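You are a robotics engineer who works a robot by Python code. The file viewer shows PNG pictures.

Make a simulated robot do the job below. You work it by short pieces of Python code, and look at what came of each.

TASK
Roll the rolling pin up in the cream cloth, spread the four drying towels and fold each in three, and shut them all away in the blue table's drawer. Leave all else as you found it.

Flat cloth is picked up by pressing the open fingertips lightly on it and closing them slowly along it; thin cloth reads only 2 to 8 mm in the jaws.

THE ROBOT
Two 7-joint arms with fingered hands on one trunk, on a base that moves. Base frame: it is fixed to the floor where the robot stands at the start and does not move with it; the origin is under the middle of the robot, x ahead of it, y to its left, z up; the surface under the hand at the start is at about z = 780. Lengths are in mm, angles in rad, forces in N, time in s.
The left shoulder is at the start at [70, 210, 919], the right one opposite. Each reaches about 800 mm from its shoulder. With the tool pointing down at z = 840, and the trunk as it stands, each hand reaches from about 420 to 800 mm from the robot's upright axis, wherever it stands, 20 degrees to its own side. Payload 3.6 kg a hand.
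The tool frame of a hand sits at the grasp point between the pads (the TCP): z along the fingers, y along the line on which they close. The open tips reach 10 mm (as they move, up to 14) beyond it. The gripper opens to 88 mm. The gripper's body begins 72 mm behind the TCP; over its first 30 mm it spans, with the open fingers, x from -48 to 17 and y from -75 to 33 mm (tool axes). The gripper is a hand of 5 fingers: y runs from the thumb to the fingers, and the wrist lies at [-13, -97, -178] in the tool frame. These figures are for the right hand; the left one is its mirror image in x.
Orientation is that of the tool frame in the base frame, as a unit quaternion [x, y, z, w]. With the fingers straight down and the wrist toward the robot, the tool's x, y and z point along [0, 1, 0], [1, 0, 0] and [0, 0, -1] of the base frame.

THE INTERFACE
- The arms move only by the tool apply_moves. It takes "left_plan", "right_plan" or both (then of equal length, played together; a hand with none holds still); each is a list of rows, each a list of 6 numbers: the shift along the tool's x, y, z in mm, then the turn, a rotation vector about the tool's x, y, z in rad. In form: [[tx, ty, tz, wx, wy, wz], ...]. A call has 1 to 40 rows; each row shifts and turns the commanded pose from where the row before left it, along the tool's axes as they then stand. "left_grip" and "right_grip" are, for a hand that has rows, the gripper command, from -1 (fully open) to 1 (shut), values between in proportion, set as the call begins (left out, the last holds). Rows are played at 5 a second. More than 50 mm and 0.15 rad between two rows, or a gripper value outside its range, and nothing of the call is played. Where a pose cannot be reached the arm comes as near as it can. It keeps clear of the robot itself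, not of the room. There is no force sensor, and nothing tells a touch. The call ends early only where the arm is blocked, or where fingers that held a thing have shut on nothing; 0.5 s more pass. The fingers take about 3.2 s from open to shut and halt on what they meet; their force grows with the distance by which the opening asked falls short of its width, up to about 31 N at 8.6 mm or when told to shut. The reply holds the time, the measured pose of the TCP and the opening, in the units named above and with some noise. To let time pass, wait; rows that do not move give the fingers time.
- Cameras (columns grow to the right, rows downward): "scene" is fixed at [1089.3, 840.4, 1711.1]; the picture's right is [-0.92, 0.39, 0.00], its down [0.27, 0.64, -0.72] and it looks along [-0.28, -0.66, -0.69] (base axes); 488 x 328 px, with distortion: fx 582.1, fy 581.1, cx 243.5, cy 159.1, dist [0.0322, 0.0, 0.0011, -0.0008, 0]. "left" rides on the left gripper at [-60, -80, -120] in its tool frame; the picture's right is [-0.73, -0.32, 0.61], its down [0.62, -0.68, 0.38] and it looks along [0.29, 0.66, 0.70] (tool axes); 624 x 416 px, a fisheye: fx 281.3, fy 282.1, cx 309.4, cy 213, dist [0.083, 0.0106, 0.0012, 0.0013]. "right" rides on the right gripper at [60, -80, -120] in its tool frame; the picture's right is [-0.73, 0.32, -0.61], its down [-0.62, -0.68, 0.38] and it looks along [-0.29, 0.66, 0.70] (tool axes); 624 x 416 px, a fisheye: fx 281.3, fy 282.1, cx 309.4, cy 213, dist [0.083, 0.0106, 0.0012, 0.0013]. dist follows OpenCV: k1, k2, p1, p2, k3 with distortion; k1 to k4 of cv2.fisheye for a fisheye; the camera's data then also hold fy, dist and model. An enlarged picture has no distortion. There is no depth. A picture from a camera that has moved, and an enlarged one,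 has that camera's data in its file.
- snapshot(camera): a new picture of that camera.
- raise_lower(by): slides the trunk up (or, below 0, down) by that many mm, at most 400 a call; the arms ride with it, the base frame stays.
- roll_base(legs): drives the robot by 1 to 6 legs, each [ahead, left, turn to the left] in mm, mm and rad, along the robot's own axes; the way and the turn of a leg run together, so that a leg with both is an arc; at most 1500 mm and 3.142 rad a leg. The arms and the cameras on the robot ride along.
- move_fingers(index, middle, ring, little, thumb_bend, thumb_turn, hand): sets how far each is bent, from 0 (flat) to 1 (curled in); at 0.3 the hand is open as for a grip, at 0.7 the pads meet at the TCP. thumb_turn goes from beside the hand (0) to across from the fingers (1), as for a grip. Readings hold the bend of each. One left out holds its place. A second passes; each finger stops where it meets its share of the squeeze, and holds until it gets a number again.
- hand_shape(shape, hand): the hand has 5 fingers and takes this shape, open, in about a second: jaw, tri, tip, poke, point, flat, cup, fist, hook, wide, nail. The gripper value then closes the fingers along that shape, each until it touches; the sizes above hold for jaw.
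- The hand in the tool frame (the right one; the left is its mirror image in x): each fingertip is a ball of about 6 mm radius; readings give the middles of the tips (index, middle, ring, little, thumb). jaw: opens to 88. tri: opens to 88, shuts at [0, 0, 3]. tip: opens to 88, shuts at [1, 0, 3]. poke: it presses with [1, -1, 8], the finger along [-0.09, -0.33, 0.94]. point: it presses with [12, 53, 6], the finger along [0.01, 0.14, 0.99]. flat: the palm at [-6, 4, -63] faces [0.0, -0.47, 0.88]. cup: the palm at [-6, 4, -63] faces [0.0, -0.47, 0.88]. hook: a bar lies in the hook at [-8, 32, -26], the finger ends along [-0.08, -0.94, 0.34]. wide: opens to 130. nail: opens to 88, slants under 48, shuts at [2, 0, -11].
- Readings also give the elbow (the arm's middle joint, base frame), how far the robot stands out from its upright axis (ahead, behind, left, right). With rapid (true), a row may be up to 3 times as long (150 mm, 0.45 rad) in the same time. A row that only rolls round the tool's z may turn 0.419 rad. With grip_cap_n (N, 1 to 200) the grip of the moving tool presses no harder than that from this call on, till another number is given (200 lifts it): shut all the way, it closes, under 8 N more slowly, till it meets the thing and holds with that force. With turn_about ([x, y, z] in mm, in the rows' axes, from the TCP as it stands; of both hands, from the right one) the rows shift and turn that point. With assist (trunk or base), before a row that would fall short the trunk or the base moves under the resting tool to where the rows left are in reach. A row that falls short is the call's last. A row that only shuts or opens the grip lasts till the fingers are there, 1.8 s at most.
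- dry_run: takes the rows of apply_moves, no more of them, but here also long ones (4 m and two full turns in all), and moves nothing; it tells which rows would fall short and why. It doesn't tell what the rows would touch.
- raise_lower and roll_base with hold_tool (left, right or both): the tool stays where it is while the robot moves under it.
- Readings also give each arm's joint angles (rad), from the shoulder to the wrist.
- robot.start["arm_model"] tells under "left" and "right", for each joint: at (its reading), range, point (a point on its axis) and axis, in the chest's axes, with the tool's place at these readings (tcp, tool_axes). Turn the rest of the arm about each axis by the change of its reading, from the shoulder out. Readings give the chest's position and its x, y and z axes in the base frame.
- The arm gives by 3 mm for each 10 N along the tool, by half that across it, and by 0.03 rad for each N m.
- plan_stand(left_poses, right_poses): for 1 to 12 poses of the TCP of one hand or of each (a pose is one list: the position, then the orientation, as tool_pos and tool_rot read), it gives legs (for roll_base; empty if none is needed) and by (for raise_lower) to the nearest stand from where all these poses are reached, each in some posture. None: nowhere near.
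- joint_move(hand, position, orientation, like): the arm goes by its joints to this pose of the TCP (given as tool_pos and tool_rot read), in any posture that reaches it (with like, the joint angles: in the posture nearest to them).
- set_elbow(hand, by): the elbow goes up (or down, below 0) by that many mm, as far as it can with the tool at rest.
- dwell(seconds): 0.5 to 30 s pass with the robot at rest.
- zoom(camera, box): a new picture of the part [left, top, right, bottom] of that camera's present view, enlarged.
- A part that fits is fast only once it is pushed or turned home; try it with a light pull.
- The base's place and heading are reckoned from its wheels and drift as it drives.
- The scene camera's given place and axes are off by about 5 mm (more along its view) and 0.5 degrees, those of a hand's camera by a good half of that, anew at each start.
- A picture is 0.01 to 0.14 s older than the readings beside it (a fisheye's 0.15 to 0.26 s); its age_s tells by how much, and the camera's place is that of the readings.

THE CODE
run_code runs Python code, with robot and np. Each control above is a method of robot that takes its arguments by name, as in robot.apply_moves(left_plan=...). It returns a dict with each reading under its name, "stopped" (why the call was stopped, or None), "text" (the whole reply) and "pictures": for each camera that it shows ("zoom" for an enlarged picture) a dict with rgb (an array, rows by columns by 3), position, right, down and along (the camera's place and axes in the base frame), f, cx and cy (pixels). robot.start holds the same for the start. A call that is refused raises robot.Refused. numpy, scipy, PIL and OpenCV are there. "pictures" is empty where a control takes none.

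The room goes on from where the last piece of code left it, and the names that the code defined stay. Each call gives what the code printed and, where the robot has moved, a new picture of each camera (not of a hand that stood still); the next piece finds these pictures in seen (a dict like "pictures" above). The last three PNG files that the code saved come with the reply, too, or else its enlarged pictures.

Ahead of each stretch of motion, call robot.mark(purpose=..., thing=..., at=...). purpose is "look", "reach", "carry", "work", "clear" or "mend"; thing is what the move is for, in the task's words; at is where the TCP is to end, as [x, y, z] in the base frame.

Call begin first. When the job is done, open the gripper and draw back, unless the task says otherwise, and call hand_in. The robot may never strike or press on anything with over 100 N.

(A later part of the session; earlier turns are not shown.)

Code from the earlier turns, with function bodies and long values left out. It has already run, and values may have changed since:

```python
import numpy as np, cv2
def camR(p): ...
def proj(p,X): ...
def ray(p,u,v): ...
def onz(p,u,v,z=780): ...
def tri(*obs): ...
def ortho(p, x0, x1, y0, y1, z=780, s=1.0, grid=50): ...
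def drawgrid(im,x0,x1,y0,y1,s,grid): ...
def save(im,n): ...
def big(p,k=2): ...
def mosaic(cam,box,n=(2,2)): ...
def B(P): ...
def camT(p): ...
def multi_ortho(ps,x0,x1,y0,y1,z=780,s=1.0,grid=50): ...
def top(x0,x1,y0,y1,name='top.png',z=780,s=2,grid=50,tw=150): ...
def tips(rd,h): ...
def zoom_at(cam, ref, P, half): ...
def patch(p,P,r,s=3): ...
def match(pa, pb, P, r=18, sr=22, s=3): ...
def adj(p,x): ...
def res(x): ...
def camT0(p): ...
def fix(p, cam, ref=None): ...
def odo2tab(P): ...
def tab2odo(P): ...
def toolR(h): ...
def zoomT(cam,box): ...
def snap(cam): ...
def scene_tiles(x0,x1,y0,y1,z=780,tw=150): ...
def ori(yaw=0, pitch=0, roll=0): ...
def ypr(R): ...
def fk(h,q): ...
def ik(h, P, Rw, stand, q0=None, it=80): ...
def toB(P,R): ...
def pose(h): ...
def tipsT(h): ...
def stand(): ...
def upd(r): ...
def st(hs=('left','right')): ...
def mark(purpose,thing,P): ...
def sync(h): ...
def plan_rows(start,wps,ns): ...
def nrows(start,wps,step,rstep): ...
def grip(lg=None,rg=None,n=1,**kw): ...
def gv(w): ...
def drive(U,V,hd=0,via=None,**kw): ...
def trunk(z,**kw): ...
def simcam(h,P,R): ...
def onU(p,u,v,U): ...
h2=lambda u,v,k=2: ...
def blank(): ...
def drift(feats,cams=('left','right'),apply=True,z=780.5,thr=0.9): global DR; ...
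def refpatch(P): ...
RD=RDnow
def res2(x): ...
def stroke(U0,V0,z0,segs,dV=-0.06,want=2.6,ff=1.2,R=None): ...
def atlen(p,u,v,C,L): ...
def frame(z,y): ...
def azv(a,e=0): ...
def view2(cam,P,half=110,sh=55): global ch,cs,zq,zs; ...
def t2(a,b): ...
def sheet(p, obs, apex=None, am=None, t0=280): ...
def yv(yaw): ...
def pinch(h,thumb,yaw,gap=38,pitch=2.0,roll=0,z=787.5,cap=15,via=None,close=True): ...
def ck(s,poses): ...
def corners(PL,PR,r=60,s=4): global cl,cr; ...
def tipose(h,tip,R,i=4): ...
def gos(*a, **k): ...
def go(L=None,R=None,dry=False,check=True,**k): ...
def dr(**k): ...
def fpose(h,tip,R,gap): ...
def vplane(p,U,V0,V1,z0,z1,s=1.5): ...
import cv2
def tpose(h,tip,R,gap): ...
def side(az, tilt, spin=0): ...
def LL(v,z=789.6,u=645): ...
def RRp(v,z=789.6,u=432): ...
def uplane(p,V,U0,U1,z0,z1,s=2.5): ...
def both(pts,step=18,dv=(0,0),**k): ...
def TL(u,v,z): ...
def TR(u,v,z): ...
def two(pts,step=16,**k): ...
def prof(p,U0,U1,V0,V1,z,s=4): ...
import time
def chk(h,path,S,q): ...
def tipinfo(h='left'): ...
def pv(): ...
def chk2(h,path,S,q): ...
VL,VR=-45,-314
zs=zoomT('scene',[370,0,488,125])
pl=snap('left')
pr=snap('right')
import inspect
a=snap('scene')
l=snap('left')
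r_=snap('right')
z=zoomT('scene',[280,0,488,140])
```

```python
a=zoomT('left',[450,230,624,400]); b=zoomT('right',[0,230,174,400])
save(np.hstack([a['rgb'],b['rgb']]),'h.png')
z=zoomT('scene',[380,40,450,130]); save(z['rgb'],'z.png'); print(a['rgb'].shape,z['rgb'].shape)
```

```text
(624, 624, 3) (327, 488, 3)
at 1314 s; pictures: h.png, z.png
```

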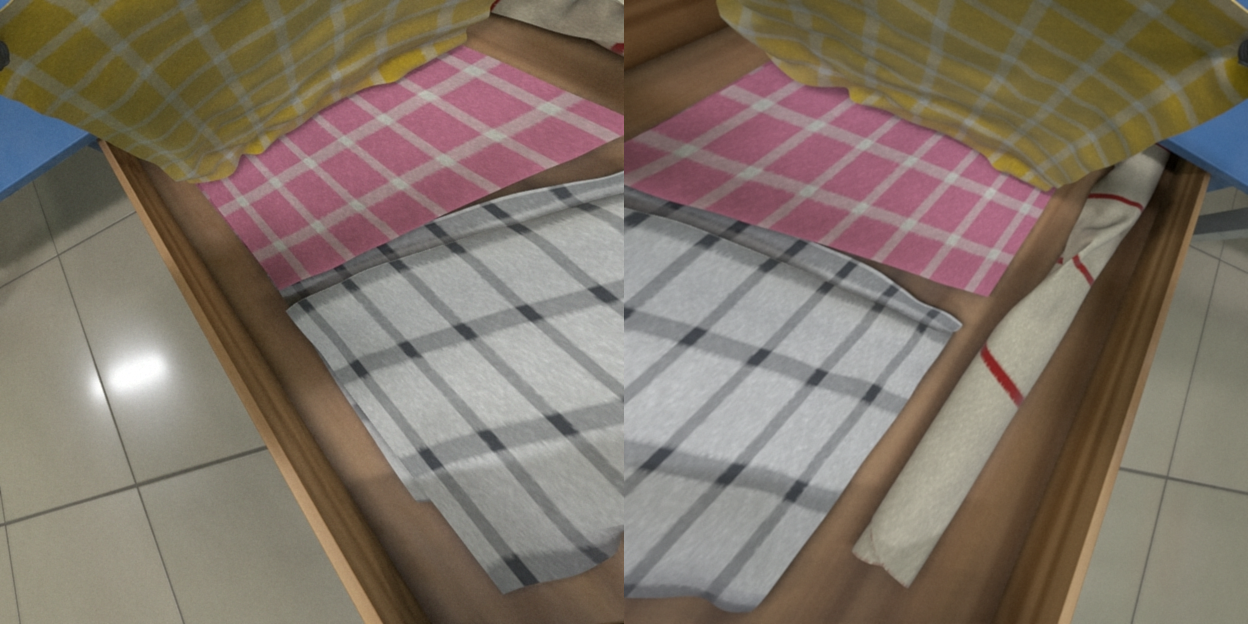

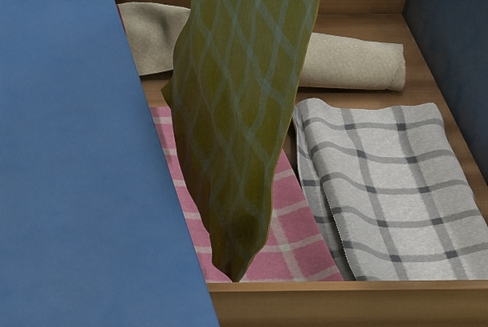

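```python
mark('work','yellow drying towel: fold in three on the pink one',np.array([142,-180,645.]))
two([(262,1076,262,1076),(282,1064,282,1064),(282,1054,282,1054),(262,1048,262,1048),(240,1034,240,1034)],step=9)
st()
a=zoomT('left',[450,230,624,400]); b=zoomT('right',[0,230,174,400])
save(np.hstack([a['rgb'],b['rgb']]),'h.png')
z=zoomT('scene',[370,40,450,130]); save(z['rgb'],'z.png')
```

```text
left [ 239.7  -44.6 1035.4] [-3.9 11.9  0.1] err [-0.3  0.4  1.4] gap 4.6
right [ 241.  -314.4 1035.7] [-0.1 12.  -0.1] err [ 1.  -0.4  1.7] gap 0.0
left [ 239.7  -44.6 1035.4] [-3.9 11.9  0.1] gap 4.6 q [ 1.21  0.86 -1.94  2.18  0.06 -1.22  1.74]
right [ 241.  -314.4 1035.7] [-0.1 12.  -0.1] gap 0.0 q [ 1.31  0.76 -2.06  2.17  0.1  -1.33  1.9 ]
stand [-214.7 -185.8    0.6 1394.5] t 1318.2
at 1319 s; pictures: scene, right, left, h.png, z.png
```

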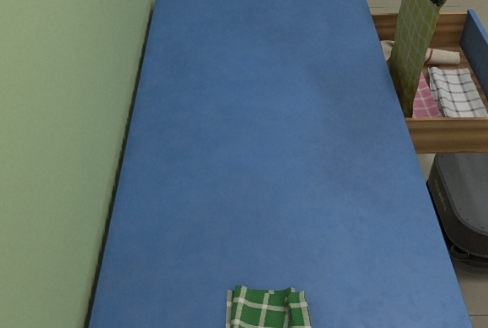

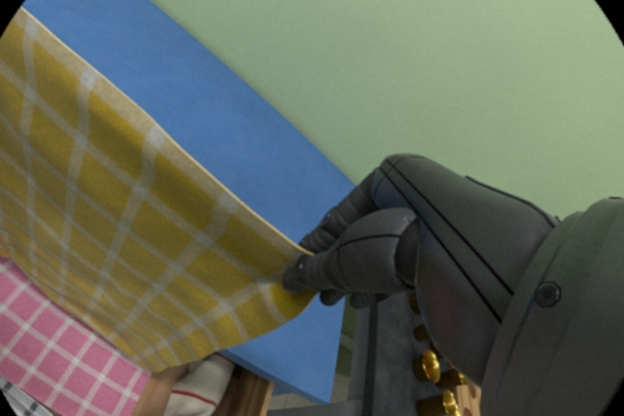

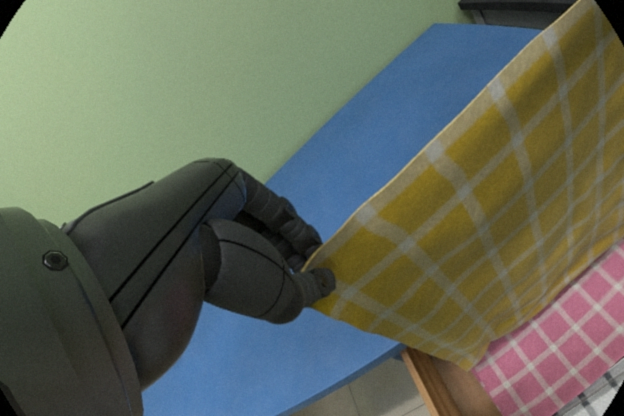

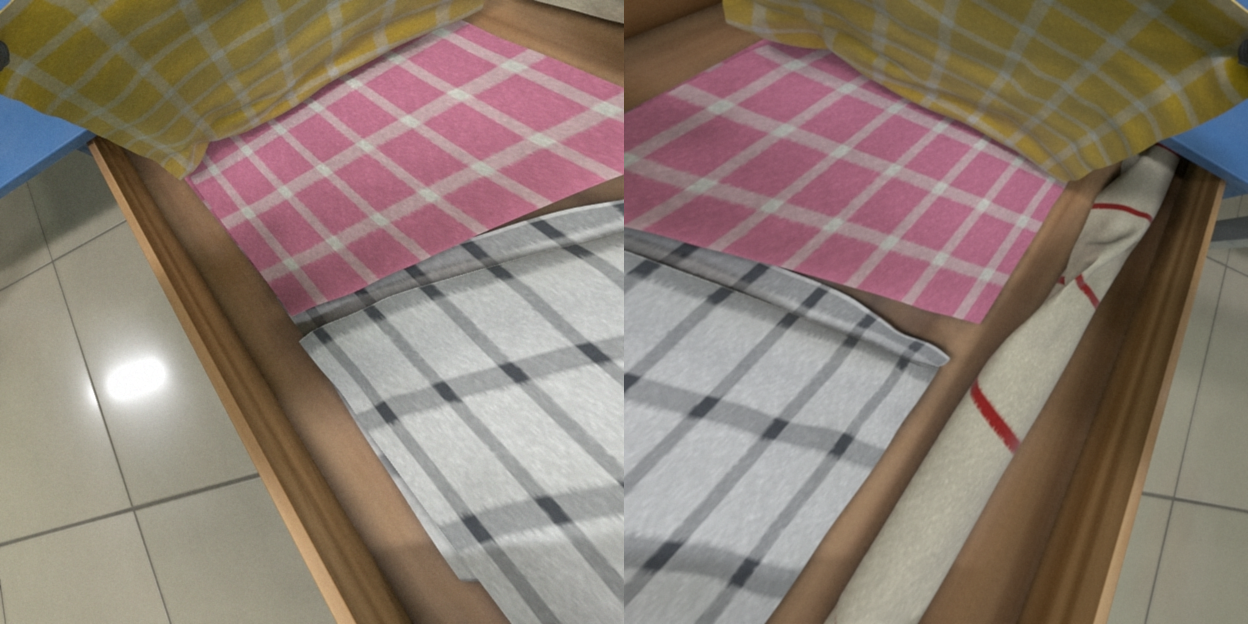

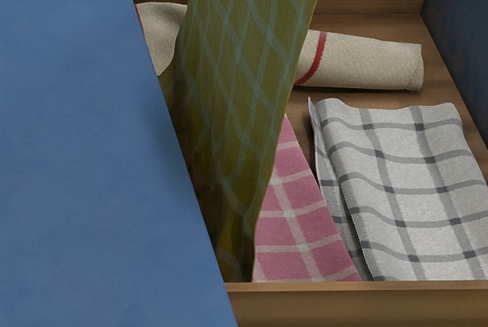

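```python
a=zoomT('left',[470,310,540,380]); b=zoomT('right',[0,220,70,290])
save(np.hstack([a['rgb'],b['rgb']]),'h.png')
```

```text
at 1322 s; pictures: h.png
```

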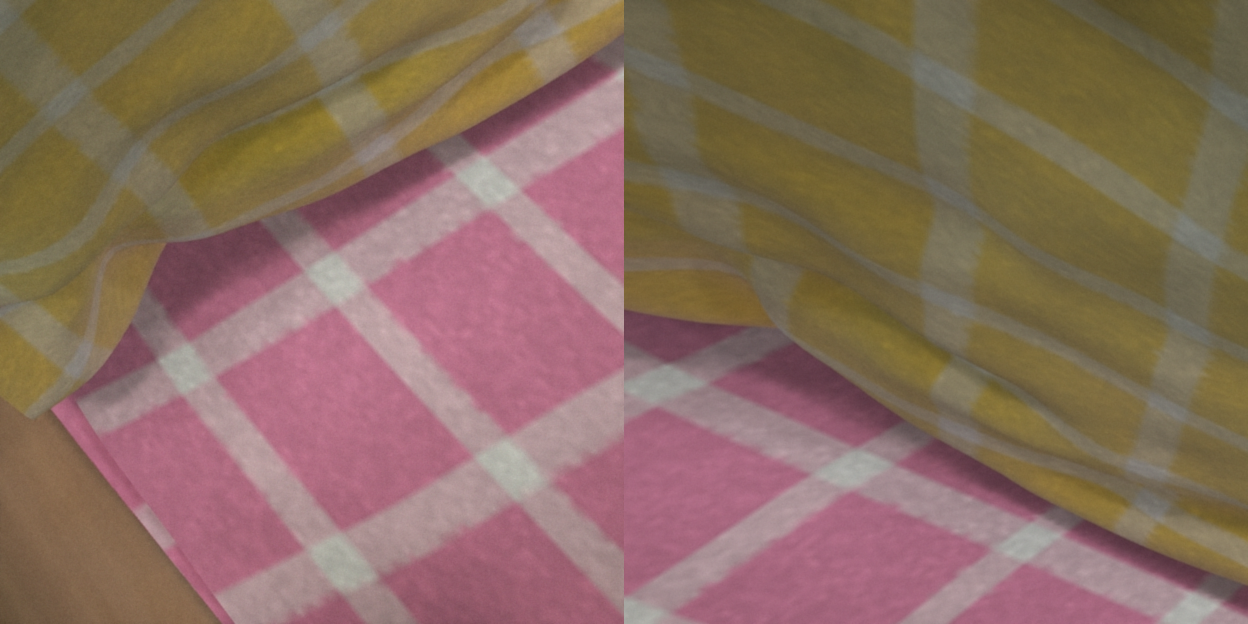

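```python
two([(205,1007,205,1007),(118,924,118,924)],step=13)
st()
a=zoomT('left',[400,220,624,416]); b=zoomT('right',[0,220,224,416])
save(np.hstack([a['rgb'],b['rgb']]),'h.png')
z=zoomT('scene',[370,30,460,130]); save(z['rgb'],'z.png')
```

```text
left [118.1 -44.8 925.8] [-3.9 11.9  0.1] err [0.1 0.2 1.8] gap 4.6
right [ 118.8 -313.6  925.3] [-0.3 12.   0.3] err [0.8 0.4 1.3] gap 0.0
left [118.1 -44.8 925.8] [-3.9 11.9  0.1] gap 4.6 q [ 0.72  0.83 -1.95  2.11 -0.44 -1.32  1.89]
right [ 118.8 -313.6  925.3] [-0.3 12.   0.3] gap 0.0 q [ 0.61  0.79 -1.83  2.1  -0.43 -1.4   1.86]
stand [-214.7 -185.8    0.6 1394.9] t 1328.7
at 1330 s; pictures: scene, right, left, h.png, z.png
```

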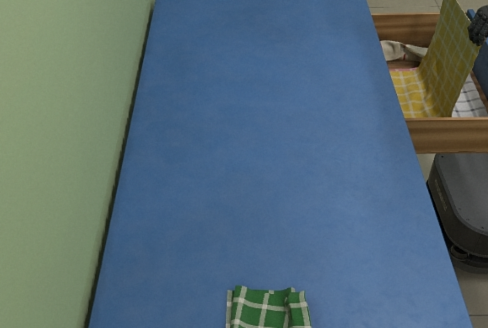

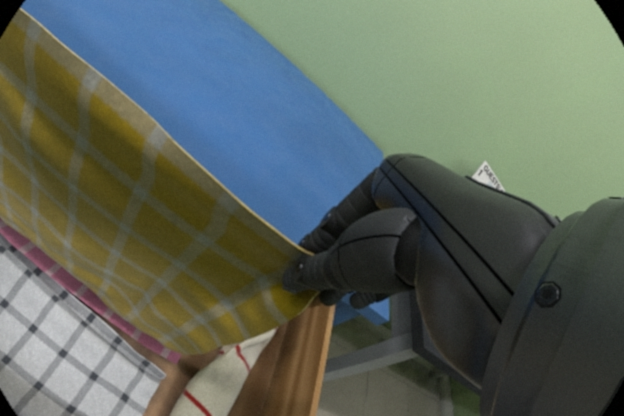

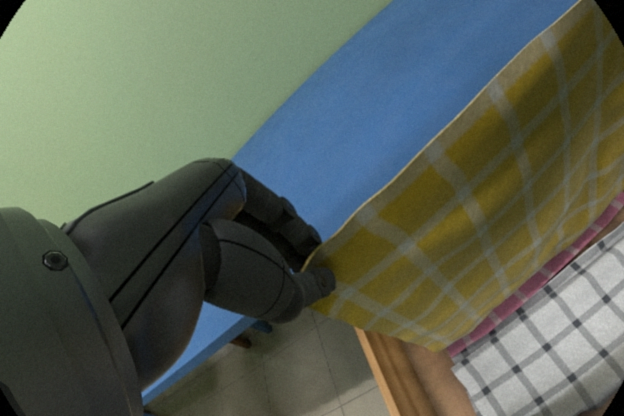

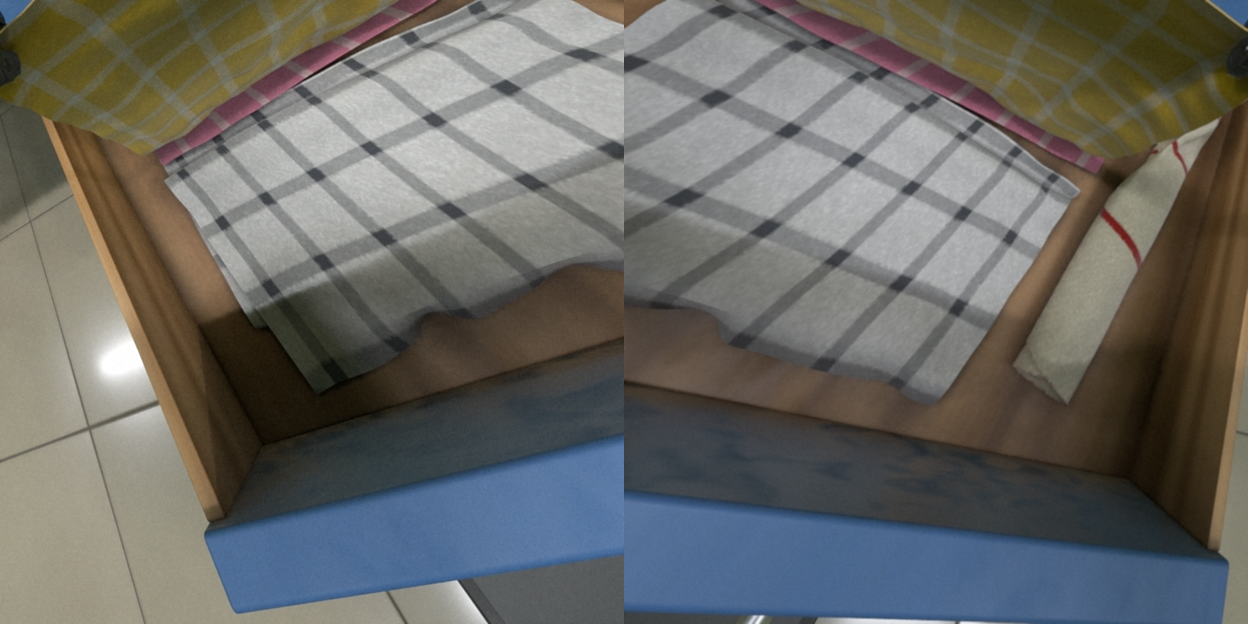

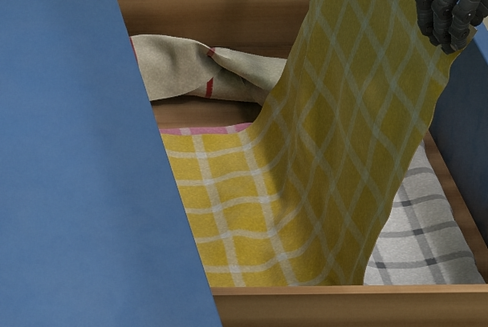

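```python
RL=ori(-4,21); RR=ori(0,21)
two([(260,773,260,773)],step=13)
st()
a=zoomT('left',[380,180,624,416]); b=zoomT('right',[0,180,244,416])
save(np.hstack([a['rgb'],b['rgb']]),'h.png')
z=zoomT('scene',[370,30,460,130]); save(z['rgb'],'z.png')
```

```text
left [260.2 -45.6 774.9] [-3.7 21.  -0.3] err [ 0.2 -0.6  1.9] gap 3.2
right [ 261.6 -313.8  774.6] [-0.1 21.1  0.1] err [1.6 0.2 1.6] gap 0.0
left [260.2 -45.6 774.9] [-3.7 21.  -0.3] gap 3.2 q [ 0.61  0.39 -1.86  1.01 -0.73 -0.83  2.34]
right [ 261.6 -313.8  774.6] [-0.1 21.1  0.1] gap 0.0 q [ 0.5   0.36 -1.64  1.   -0.75 -0.84  2.22]
stand [-214.7 -185.8    0.6 1395. ] t 1335.8
at 1337 s; pictures: scene, right, left, h.png, z.png
```

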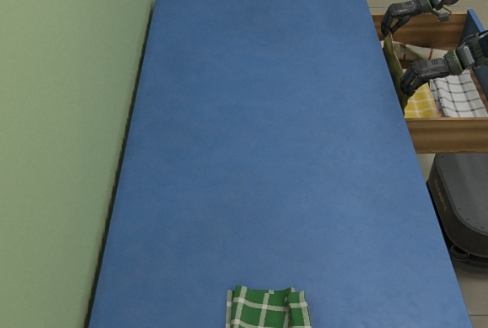

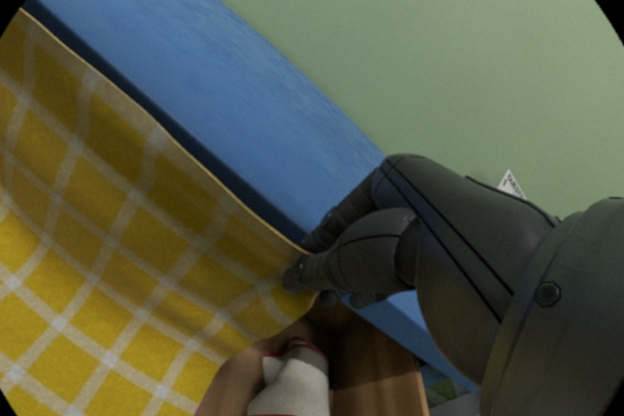

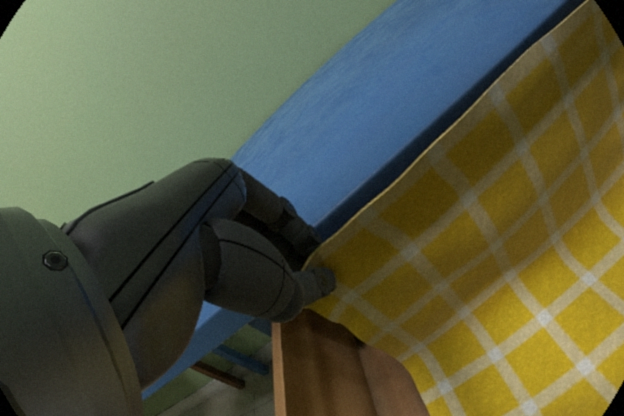

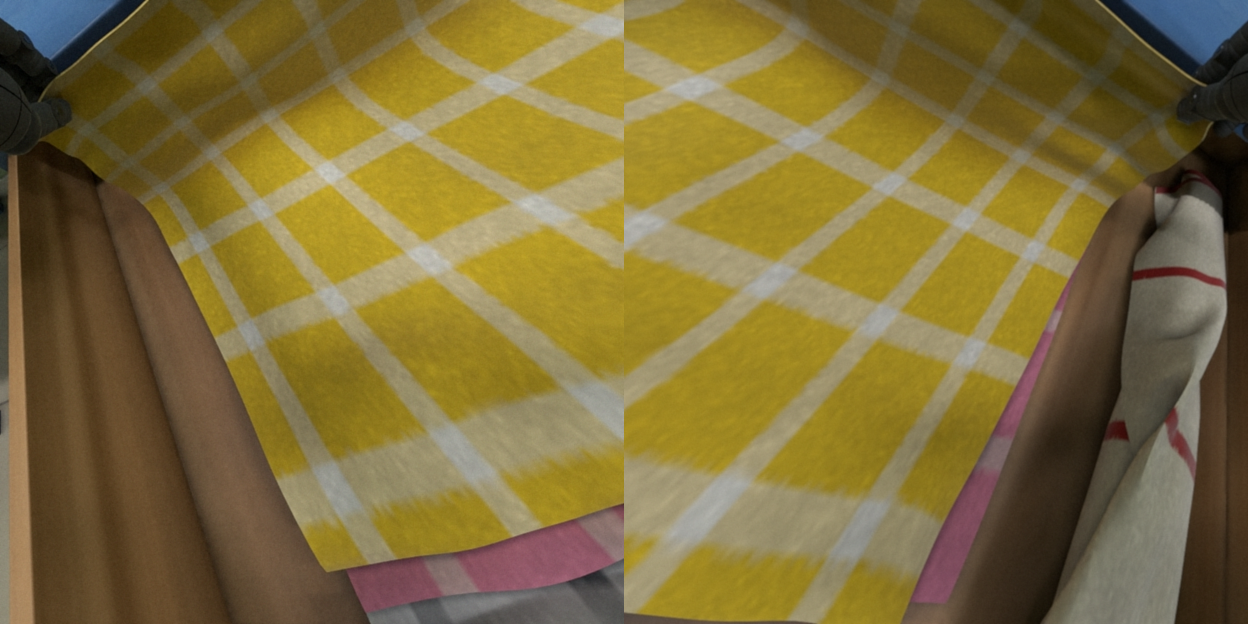

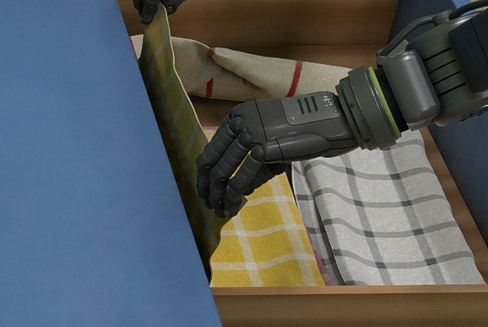

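```python
l=snap('left'); r_=snap('right')
a=ortho(l,60,330,-380,40,z=641,s=1.8,grid=50); b=ortho(r_,60,330,-380,40,z=641,s=1.8,grid=50)
save(np.vstack([a,b]) if a.shape[1]>a.shape[0] else np.hstack([a,b]),'o.png')
for ch in (1225,1280):
  for h,V,yw in(('left',VL,-4),('right',VR,0)):
    q=np.array(RD[h]['joints']) if False else None
print(RD.keys())
```

```text
dict_keys(['stopped', 'text', 'clock', 'left_tool_pos', 'left_tool_rot', 'left_finger_gap', 'left_shape', 'left_bend', 'left_fingertips', 'left_joint angles', 'left_elbow', 'right_tool_pos', 'right_tool_rot', 'right_finger_gap', 'right_shape', 'right_bend', 'right_fingertips', 'right_joint angles', 'right_elbow', 'trunk travel left (down, up)', 'robot x, y, heading', 'stands out', 'chest position', 'chest axes', 'pictures', 'arm_model', "left joints allow a turn about the tool's z of", "right joints allow a turn about the tool's z of", 'stopped in row 17 (left hand)', 'stopped in leg 1', 'stopped in row 1 (left hand)', 'stopped in row 6 (left hand)', 'left hand out of reach, approached as far as the arm can'])
at 1340 s; pictures: o.png
```

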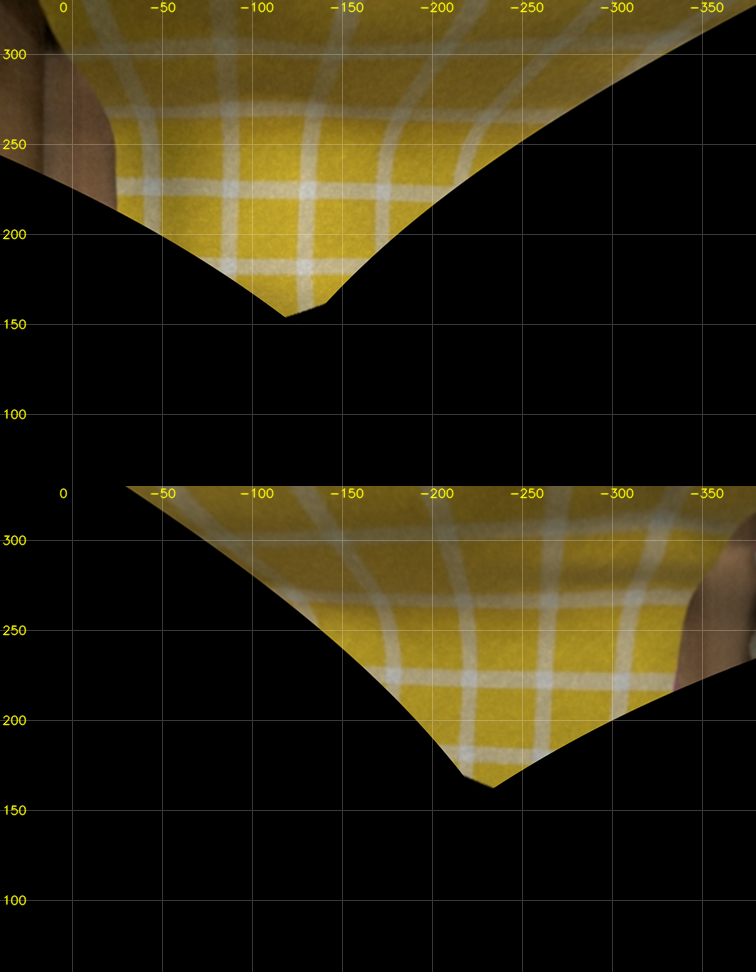

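```python
a=zoomT('left',[380,180,624,416]); b=zoomT('right',[0,180,244,416])
oa=ortho(a,80,330,-380,40,z=645,s=1.8,grid=50); ob=ortho(b,80,330,-380,40,z=645,s=1.8,grid=50)
save(np.vstack([oa,ob]),'o.png')
for ch in (1225,1280):
  for h,V,yw in(('left',VL,-4),('right',VR,0)):
    q=np.array(RD[h+'_joint angles'])
    chk2(h,[((260,V,773),ori(yw,21)),((200,V,708),ori(yw,15)),((150,V,648),ori(yw,9)),((140,V,690),ori(yw,9))],(-214.7,-185.8,0.6,ch),q)
```

```text
left (-214.7, -185.8, 0.6, 1225) (260, 773) e0 m0.46 | (200, 708) e0 m0.55 | (150, 648) e0 m0.64 | (140, 690) e0 m0.56
right (-214.7, -185.8, 0.6, 1225) (260, 773) e0 m0.41 | (200, 708) e0 m0.52 | (150, 648) e0 m0.62 | (140, 690) e0 m0.54
left (-214.7, -185.8, 0.6, 1280) (260, 773) e0 m0.58 | (200, 708) e0 m0.68 | (150, 648) e0 m0.79 | (140, 690) e0 m0.69
right (-214.7, -185.8, 0.6, 1280) (260, 773) e0 m0.51 | (200, 708) e0 m0.63 | (150, 648) e0 m0.74 | (140, 690) e0 m0.64
at 1343 s; pictures: o.png
```

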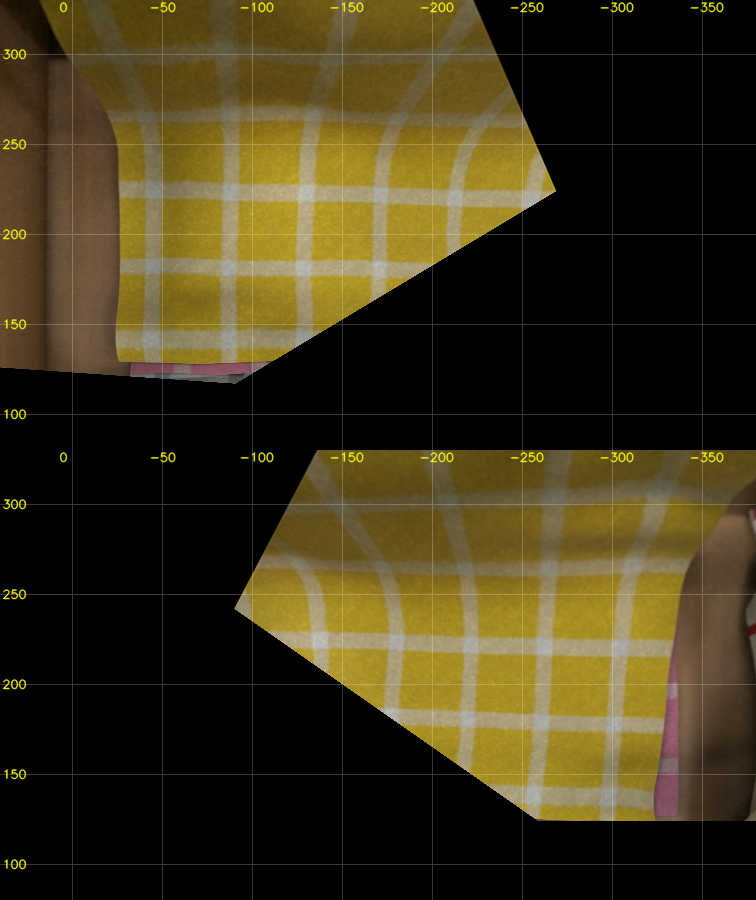

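```python
trunk(1270,hold_tool='both'); sync('left'); sync('right'); st()
RL=ori(-4,12); RR=ori(0,12)
two([(152,651,152,651)],step=12)
st()
a=zoomT('left',[250,120,624,416]); b=zoomT('right',[0,120,374,416])
save(np.hstack([a['rgb'],b['rgb']]),'h.png')
z=zoomT('scene',[370,30,460,130]); save(z['rgb'],'z.png')
```

```text
left [260.7 -45.3 775.1] [-3.7 21.  -0.3] gap 3.2 q [ 0.82  0.68 -1.87  1.67 -0.45 -1.04  2.  ]
right [ 261.6 -314.   775.5] [-0.1 21.1 -0. ] gap 0.0 q [ 0.64  0.65 -1.62  1.67 -0.47 -1.09  1.85]
stand [-214.7 -185.8    0.6 1270. ] t 1348.6
left [152.1 -44.8 650.7] [-3.9 12.1  0.3] err [ 0.1  0.2 -0.3] gap 3.2
right [ 152.  -313.7  650.3] [-0.1 12.1  0.2] err [-0.   0.3 -0.7] gap 0.0
left [152.1 -44.8 650.7] [-3.9 12.1  0.3] gap 3.2 q [ 0.57  0.54 -1.95  1.39 -0.57 -1.01  2.18]
right [ 152.  -313.7  650.3] [-0.1 12.1  0.2] gap 0.0 q [ 0.42  0.53 -1.7   1.38 -0.61 -1.01  2.07]
stand [-214.7 -185.8    0.6 1270.3] t 1352.2
at 1353 s; pictures: scene, right, left, h.png, z.png
```

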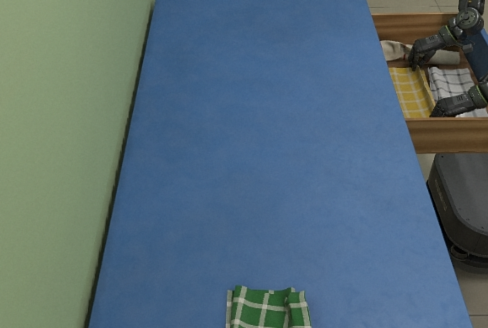

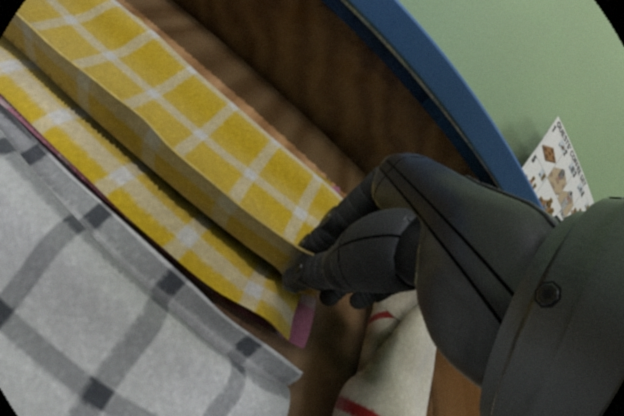

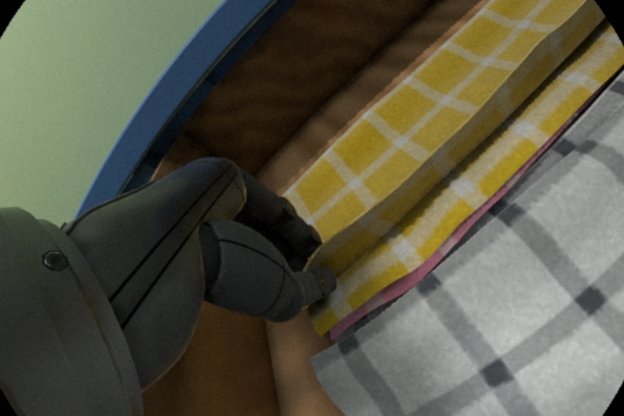

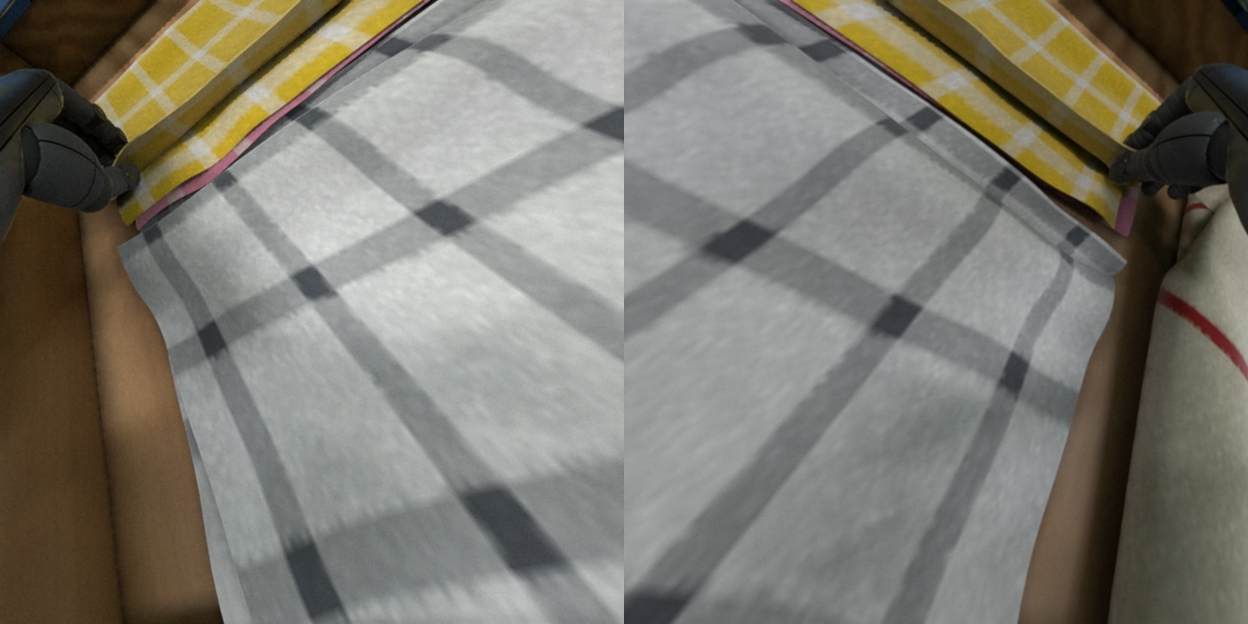

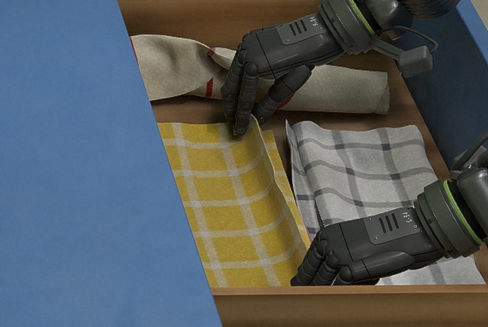

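```python
l=snap('left'); r_=snap('right')
oa=ortho(l,80,330,-380,40,z=643,s=1.8,grid=50); ob=ortho(r_,80,330,-380,40,z=643,s=1.8,grid=50)
save(np.vstack([oa,ob]),'o.png'); pv()
```

```text
at 1357 s; pictures: o.png, pv.png
```

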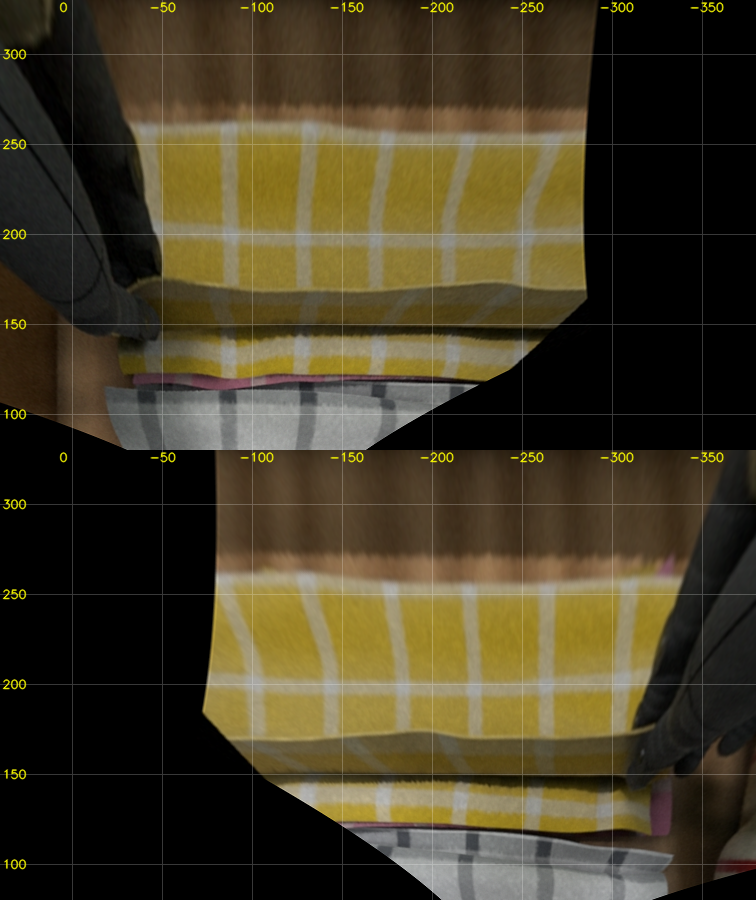

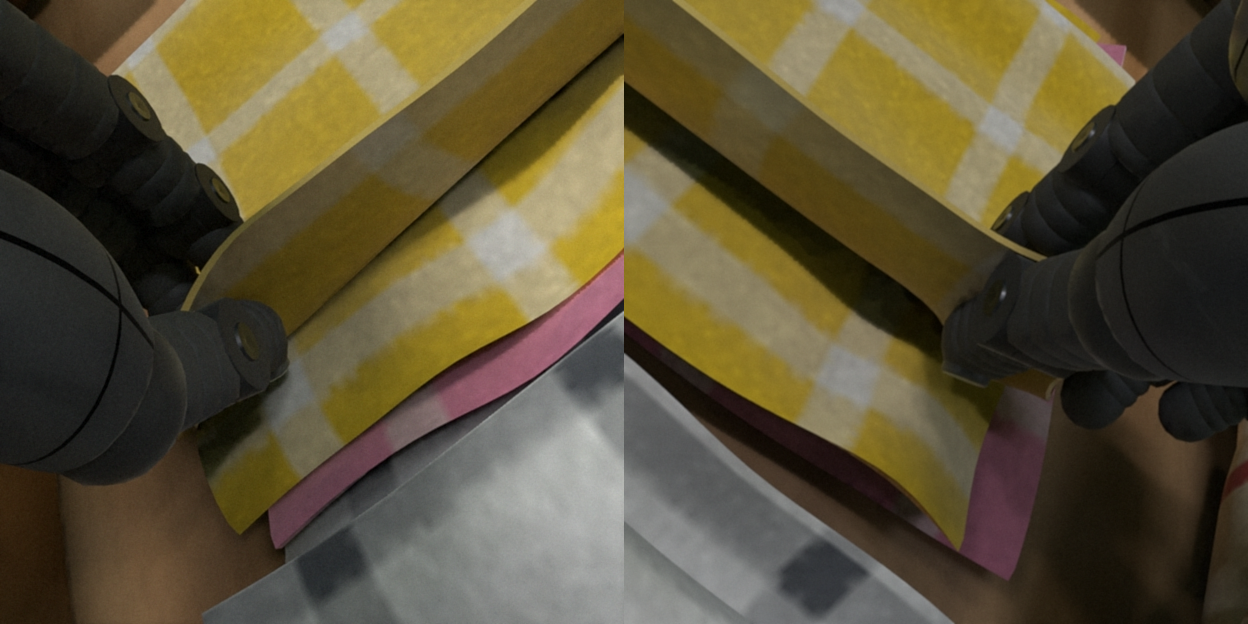

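```python
mark('clear','yellow drying towel',np.array([135,-180,720.]))
gos(L=[(np.array([146,VL,660.]),RL)],R=[(np.array([146,VR,660.]),RR)],lg=gv(42),rg=gv(42),step=2.5,hold=3)
st(); pv()
```

```text
left [146.  -44.3 659.8] [-3.9 12.   0.4] err [ 0.   0.7 -0.2] gap 41.4
right [ 145.6 -314.3  659. ] [-0.1 12.1  0.2] err [-0.4 -0.3 -1. ] gap 40.5
left [146.  -44.3 659.8] [-3.9 12.   0.4] gap 41.4 q [ 0.58  0.56 -1.95  1.45 -0.56 -1.04  2.15]
right [ 145.6 -314.3  659. ] [-0.1 12.1  0.2] gap 40.5 q [ 0.41  0.56 -1.7   1.44 -0.6  -1.04  2.04]
stand [-214.7 -185.8    0.6 1270.2] t 1358.8
at 1359 s; pictures: scene, right, left, pv.png
```

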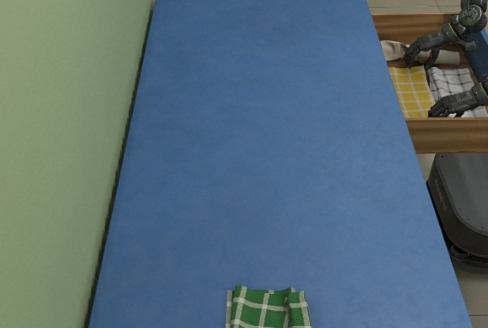

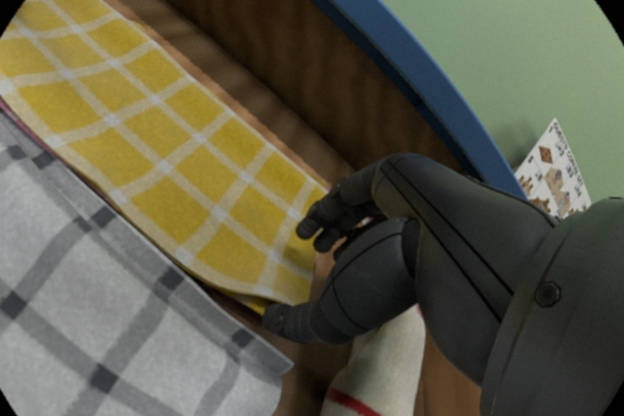

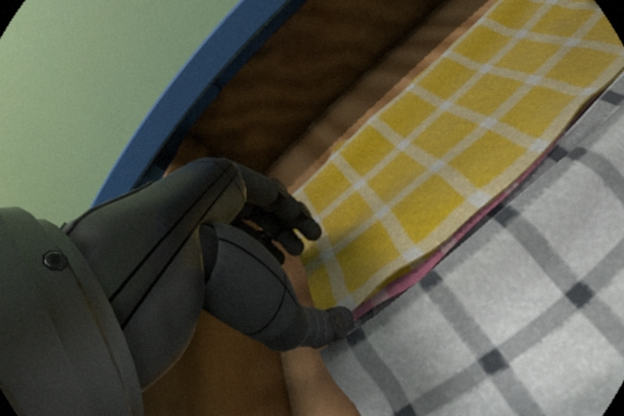

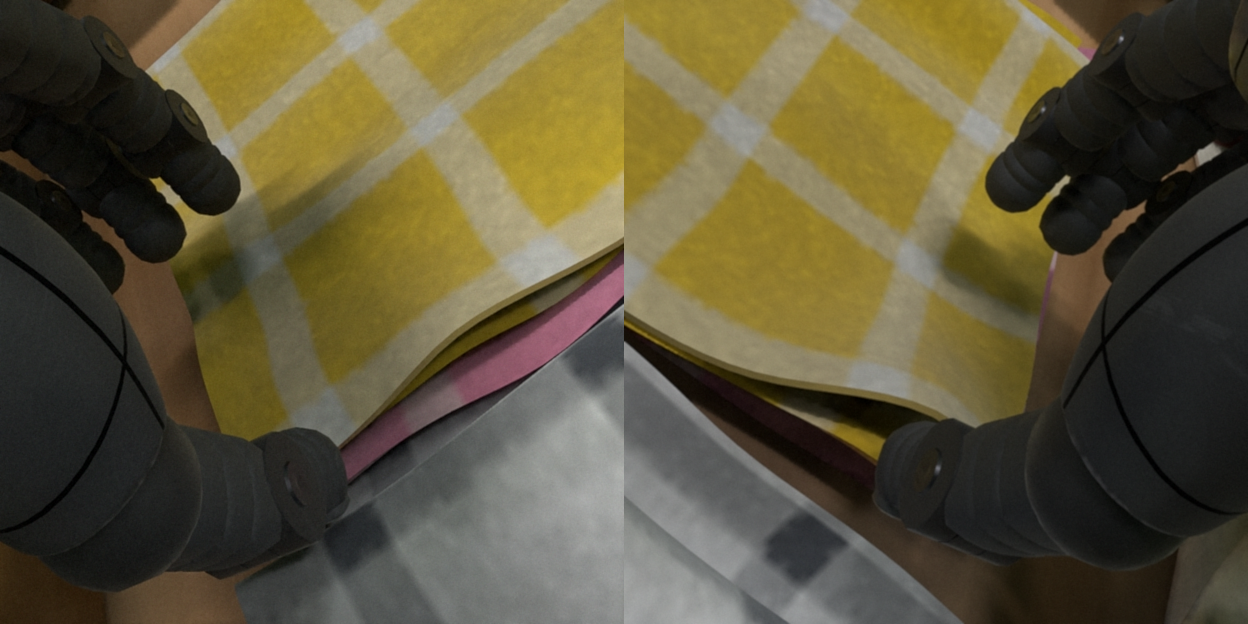

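```python
mark('clear','yellow drying towel',np.array([215,-180,900.]))
RL=ori(-4,8); RR=ori(0,8)
two([(150,720,150,720),(215,900,215,900)],step=30,lg=gv(55),rg=gv(55))
st()
a=zoomT('left',[380,200,624,416]); b=zoomT('right',[0,200,244,416])
oa=ortho(a,-60,330,-480,60,z=643,s=1.4,grid=50); ob=ortho(b,-60,330,-480,60,z=643,s=1.4,grid=50)
save(np.vstack([oa,ob]),'o.png')
z=zoomT('scene',[370,10,488,130]); save(z['rgb'],'z.png')
z=zoomT('scene',[215,260,325,328]); save(z['rgb'],'g.png')
```

```text
left [214.7 -45.8 900. ] [-4.2  8.1  0.2] err [-0.3 -0.8 -0. ] gap 52.4
right [ 214.6 -313.7  899.4] [-0.1  8.2  0.2] err [-0.4  0.3 -0.6] gap 57.5
left [214.7 -45.8 900. ] [-4.2  8.1  0.2] gap 52.4 q [ 1.08  0.88 -1.82  2.22  0.09 -1.25  1.65]
right [ 214.6 -313.7  899.4] [-0.1  8.2  0.2] gap 57.5 q [ 0.81  0.85 -1.53  2.21  0.05 -1.37  1.54]
stand [-214.8 -185.7    0.6 1269.6] t 1361.4
at 1361 s; pictures: scene, right, left, o.png, z.png, g.png
```

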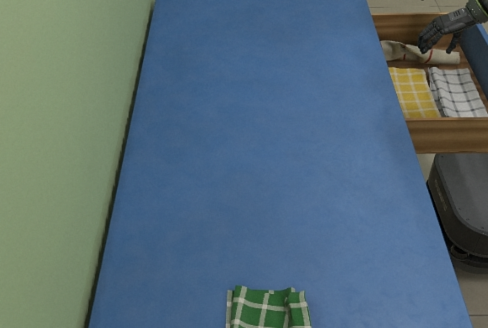

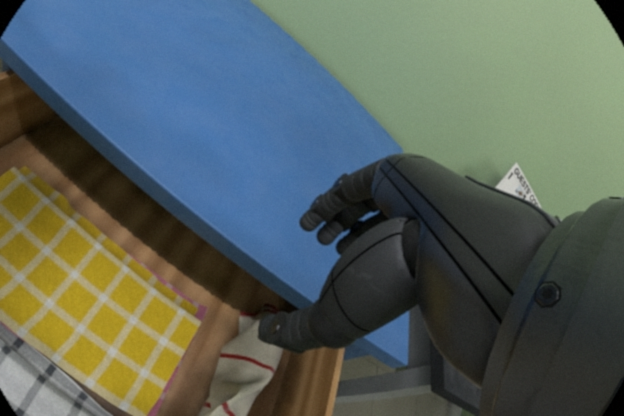

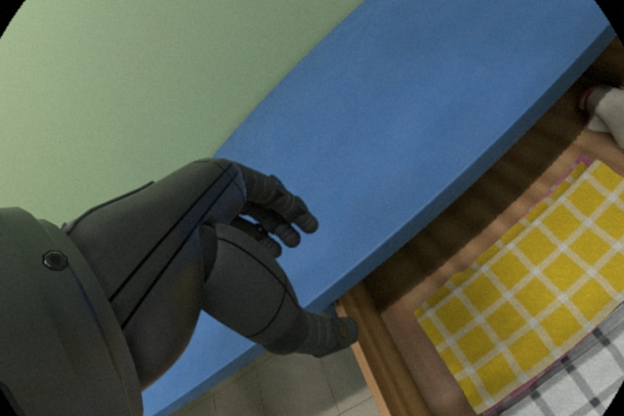

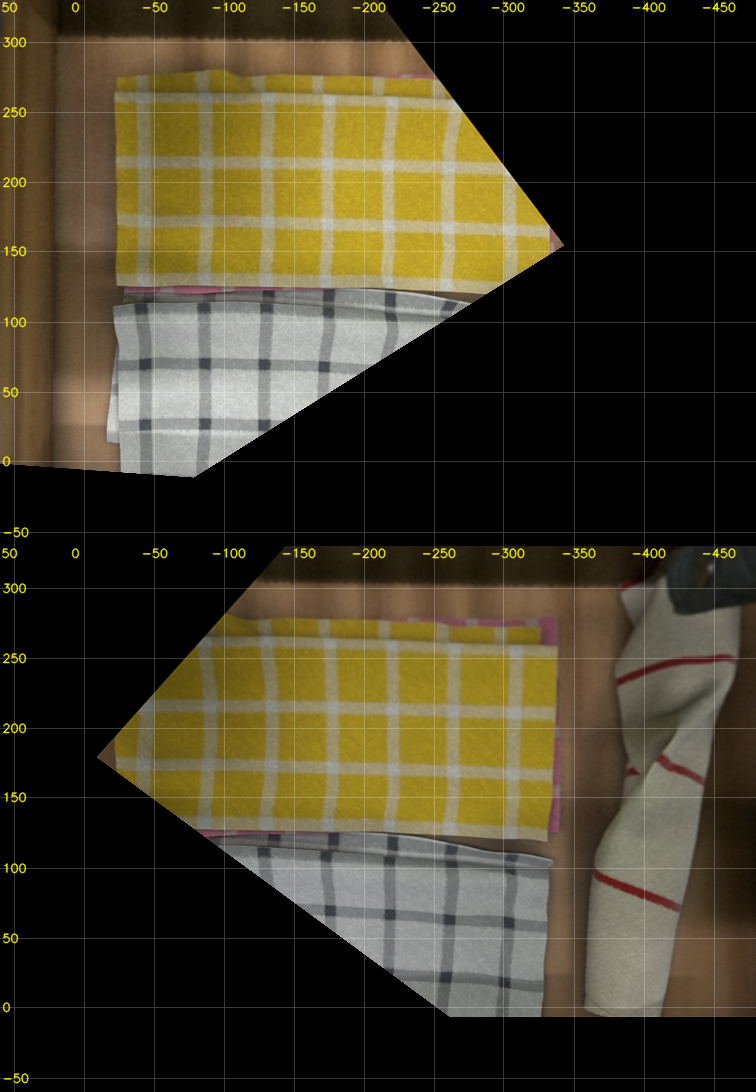

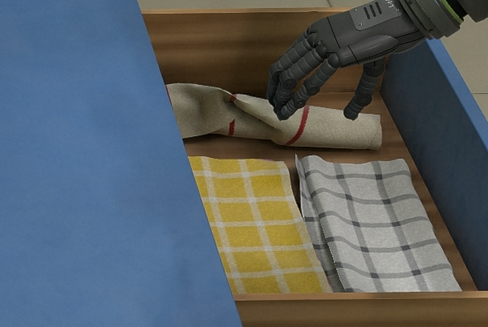

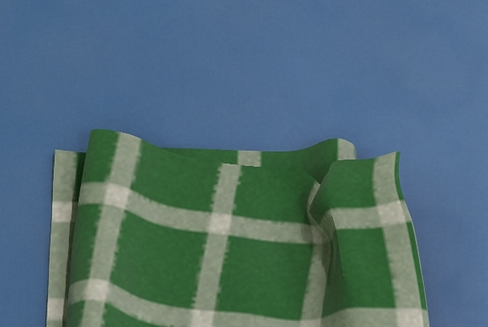

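```python
for ch in (1110,1150,1190):
  for h,V,yw,U in(('left',872,0,706),('right',598,0,700)):
    q=np.array(RD[h+'_joint angles'])
    chk2(h,[((560,V,860),ori(yw,5)),((U,V,830),ori(yw,0)),((U,V,787),ori(yw,0)),((U+25,V,787),ori(yw,0)),((U-40,V,950),ori(yw,10))],(55,575,0,ch),q)
print(RD['stands out'])
```

```text
left (55, 575, 0, 1110) (560, 860) e0 m0.42 | (706, 830) e0 m0.52 | (706, 787) e0 m0.58 | (731, 787) e0 m0.59 | (666, 950) e0 m0.42
right (55, 575, 0, 1110) (560, 860) e0 m0.20 | (700, 830) e0 m0.34 | (700, 787) e0 m0.37 | (725, 787) e0 m0.41 | (660, 950) e0 m0.27
left (55, 575, 0, 1150) (560, 860) e0 m0.47 | (706, 830) e0 m0.58 | (706, 787) e0 m0.64 | (731, 787) e0 m0.65 | (666, 950) e0 m0.46
right (55, 575, 0, 1150) (560, 860) e0 m0.18 | (700, 830) e0 m0.37 | (700, 787) e0 m0.41 | (725, 787) e0 m0.35 | (660, 950) e0 m0.26
left (55, 575, 0, 1190) (560, 860) e0 m0.53 | (706, 830) e0 m0.65 | (706, 787) e0 m0.71 | (731, 787) e0 m0.73 | (666, 950) e0 m0.49
right (55, 575, 0, 1190) (560, 860) e0 m0.16 | (700, 830) e0 m0.41 | (700, 787) e0 m0.39 | (725, 787) e0 m0.24 | (660, 950) e0 m0.26
[490.0, 270.0, 500.0, 480.0]
at 1361 s; pictures: none, as the robot has not moved
```

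```python
mark('reach','green drying towel',np.array([560,735,900.]))
drive(55,575,0)
sync('left'); sync('right'); st()
print(RD['left_elbow'],RD['right_elbow'])
```

```text
left [482.7 685.2 899.4] [-5.5  8.1  0.2] gap 52.4 q [ 1.08  0.88 -1.82  2.21  0.09 -1.25  1.65]
right [476.8 417.1 899.2] [-1.6  8.2  0.2] gap 57.5 q [ 0.81  0.85 -1.53  2.21  0.05 -1.37  1.54]
stand [  49.7  556.3   -1.  1269.6] t 1366.1
left [482.7 685.2 899.4] [-5.5  8.1  0.2] gap 52.4 q [ 1.08  0.88 -1.82  2.21  0.09 -1.25  1.65]
right [476.8 417.1 899.2] [-1.6  8.2  0.2] gap 57.5 q [ 0.81  0.85 -1.53  2.21  0.05 -1.37  1.54]
stand [  49.7  556.3   -1.  1269.6] t 1366.1
[669.0, 781.0, 1161.0] [296.0, 17.0, 1116.0]
at 1366 s; pictures: scene, right, left
```

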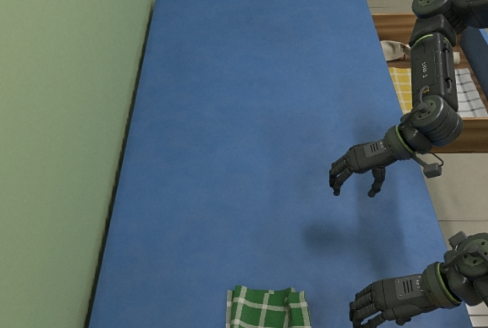

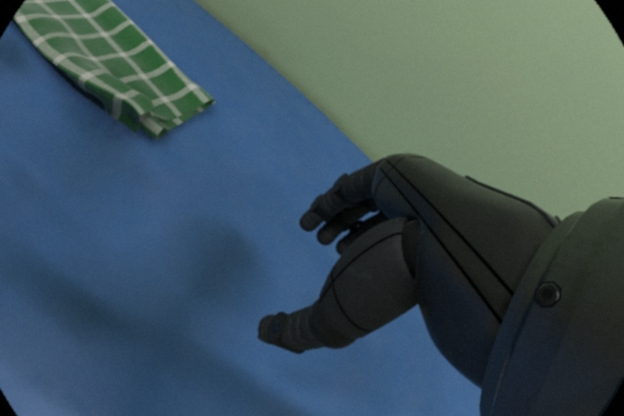

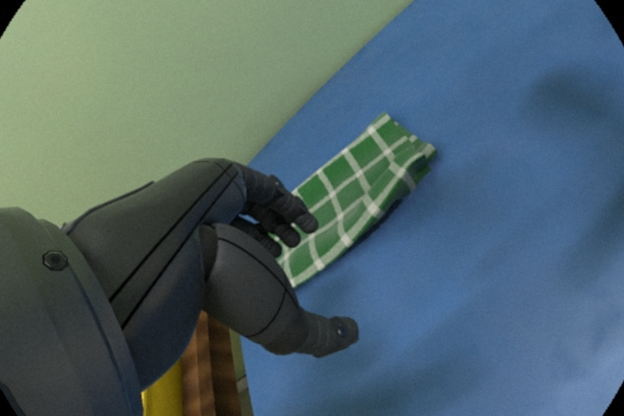

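```python
s=zoomT('scene',[205,260,325,328]); b=zoomT('right',[0,0,240,160]); a=zoomT('left',[270,90,460,300])
os_=ortho(s,540,790,520,700,z=785,s=2.2); ob=ortho(b,540,790,520,920,z=785,s=2.2); oa=ortho(a,540,790,520,920,z=785,s=2.2)
pad=np.zeros((os_.shape[0],ob.shape[1]-os_.shape[1],3),np.uint8)
save(np.vstack([np.hstack([pad,os_]),ob,oa]),'o.png')
save(b['rgb'],'b.png'); save(a['rgb'],'a.png')
```

```text
at 1366 s; pictures: o.png, b.png, a.png
```

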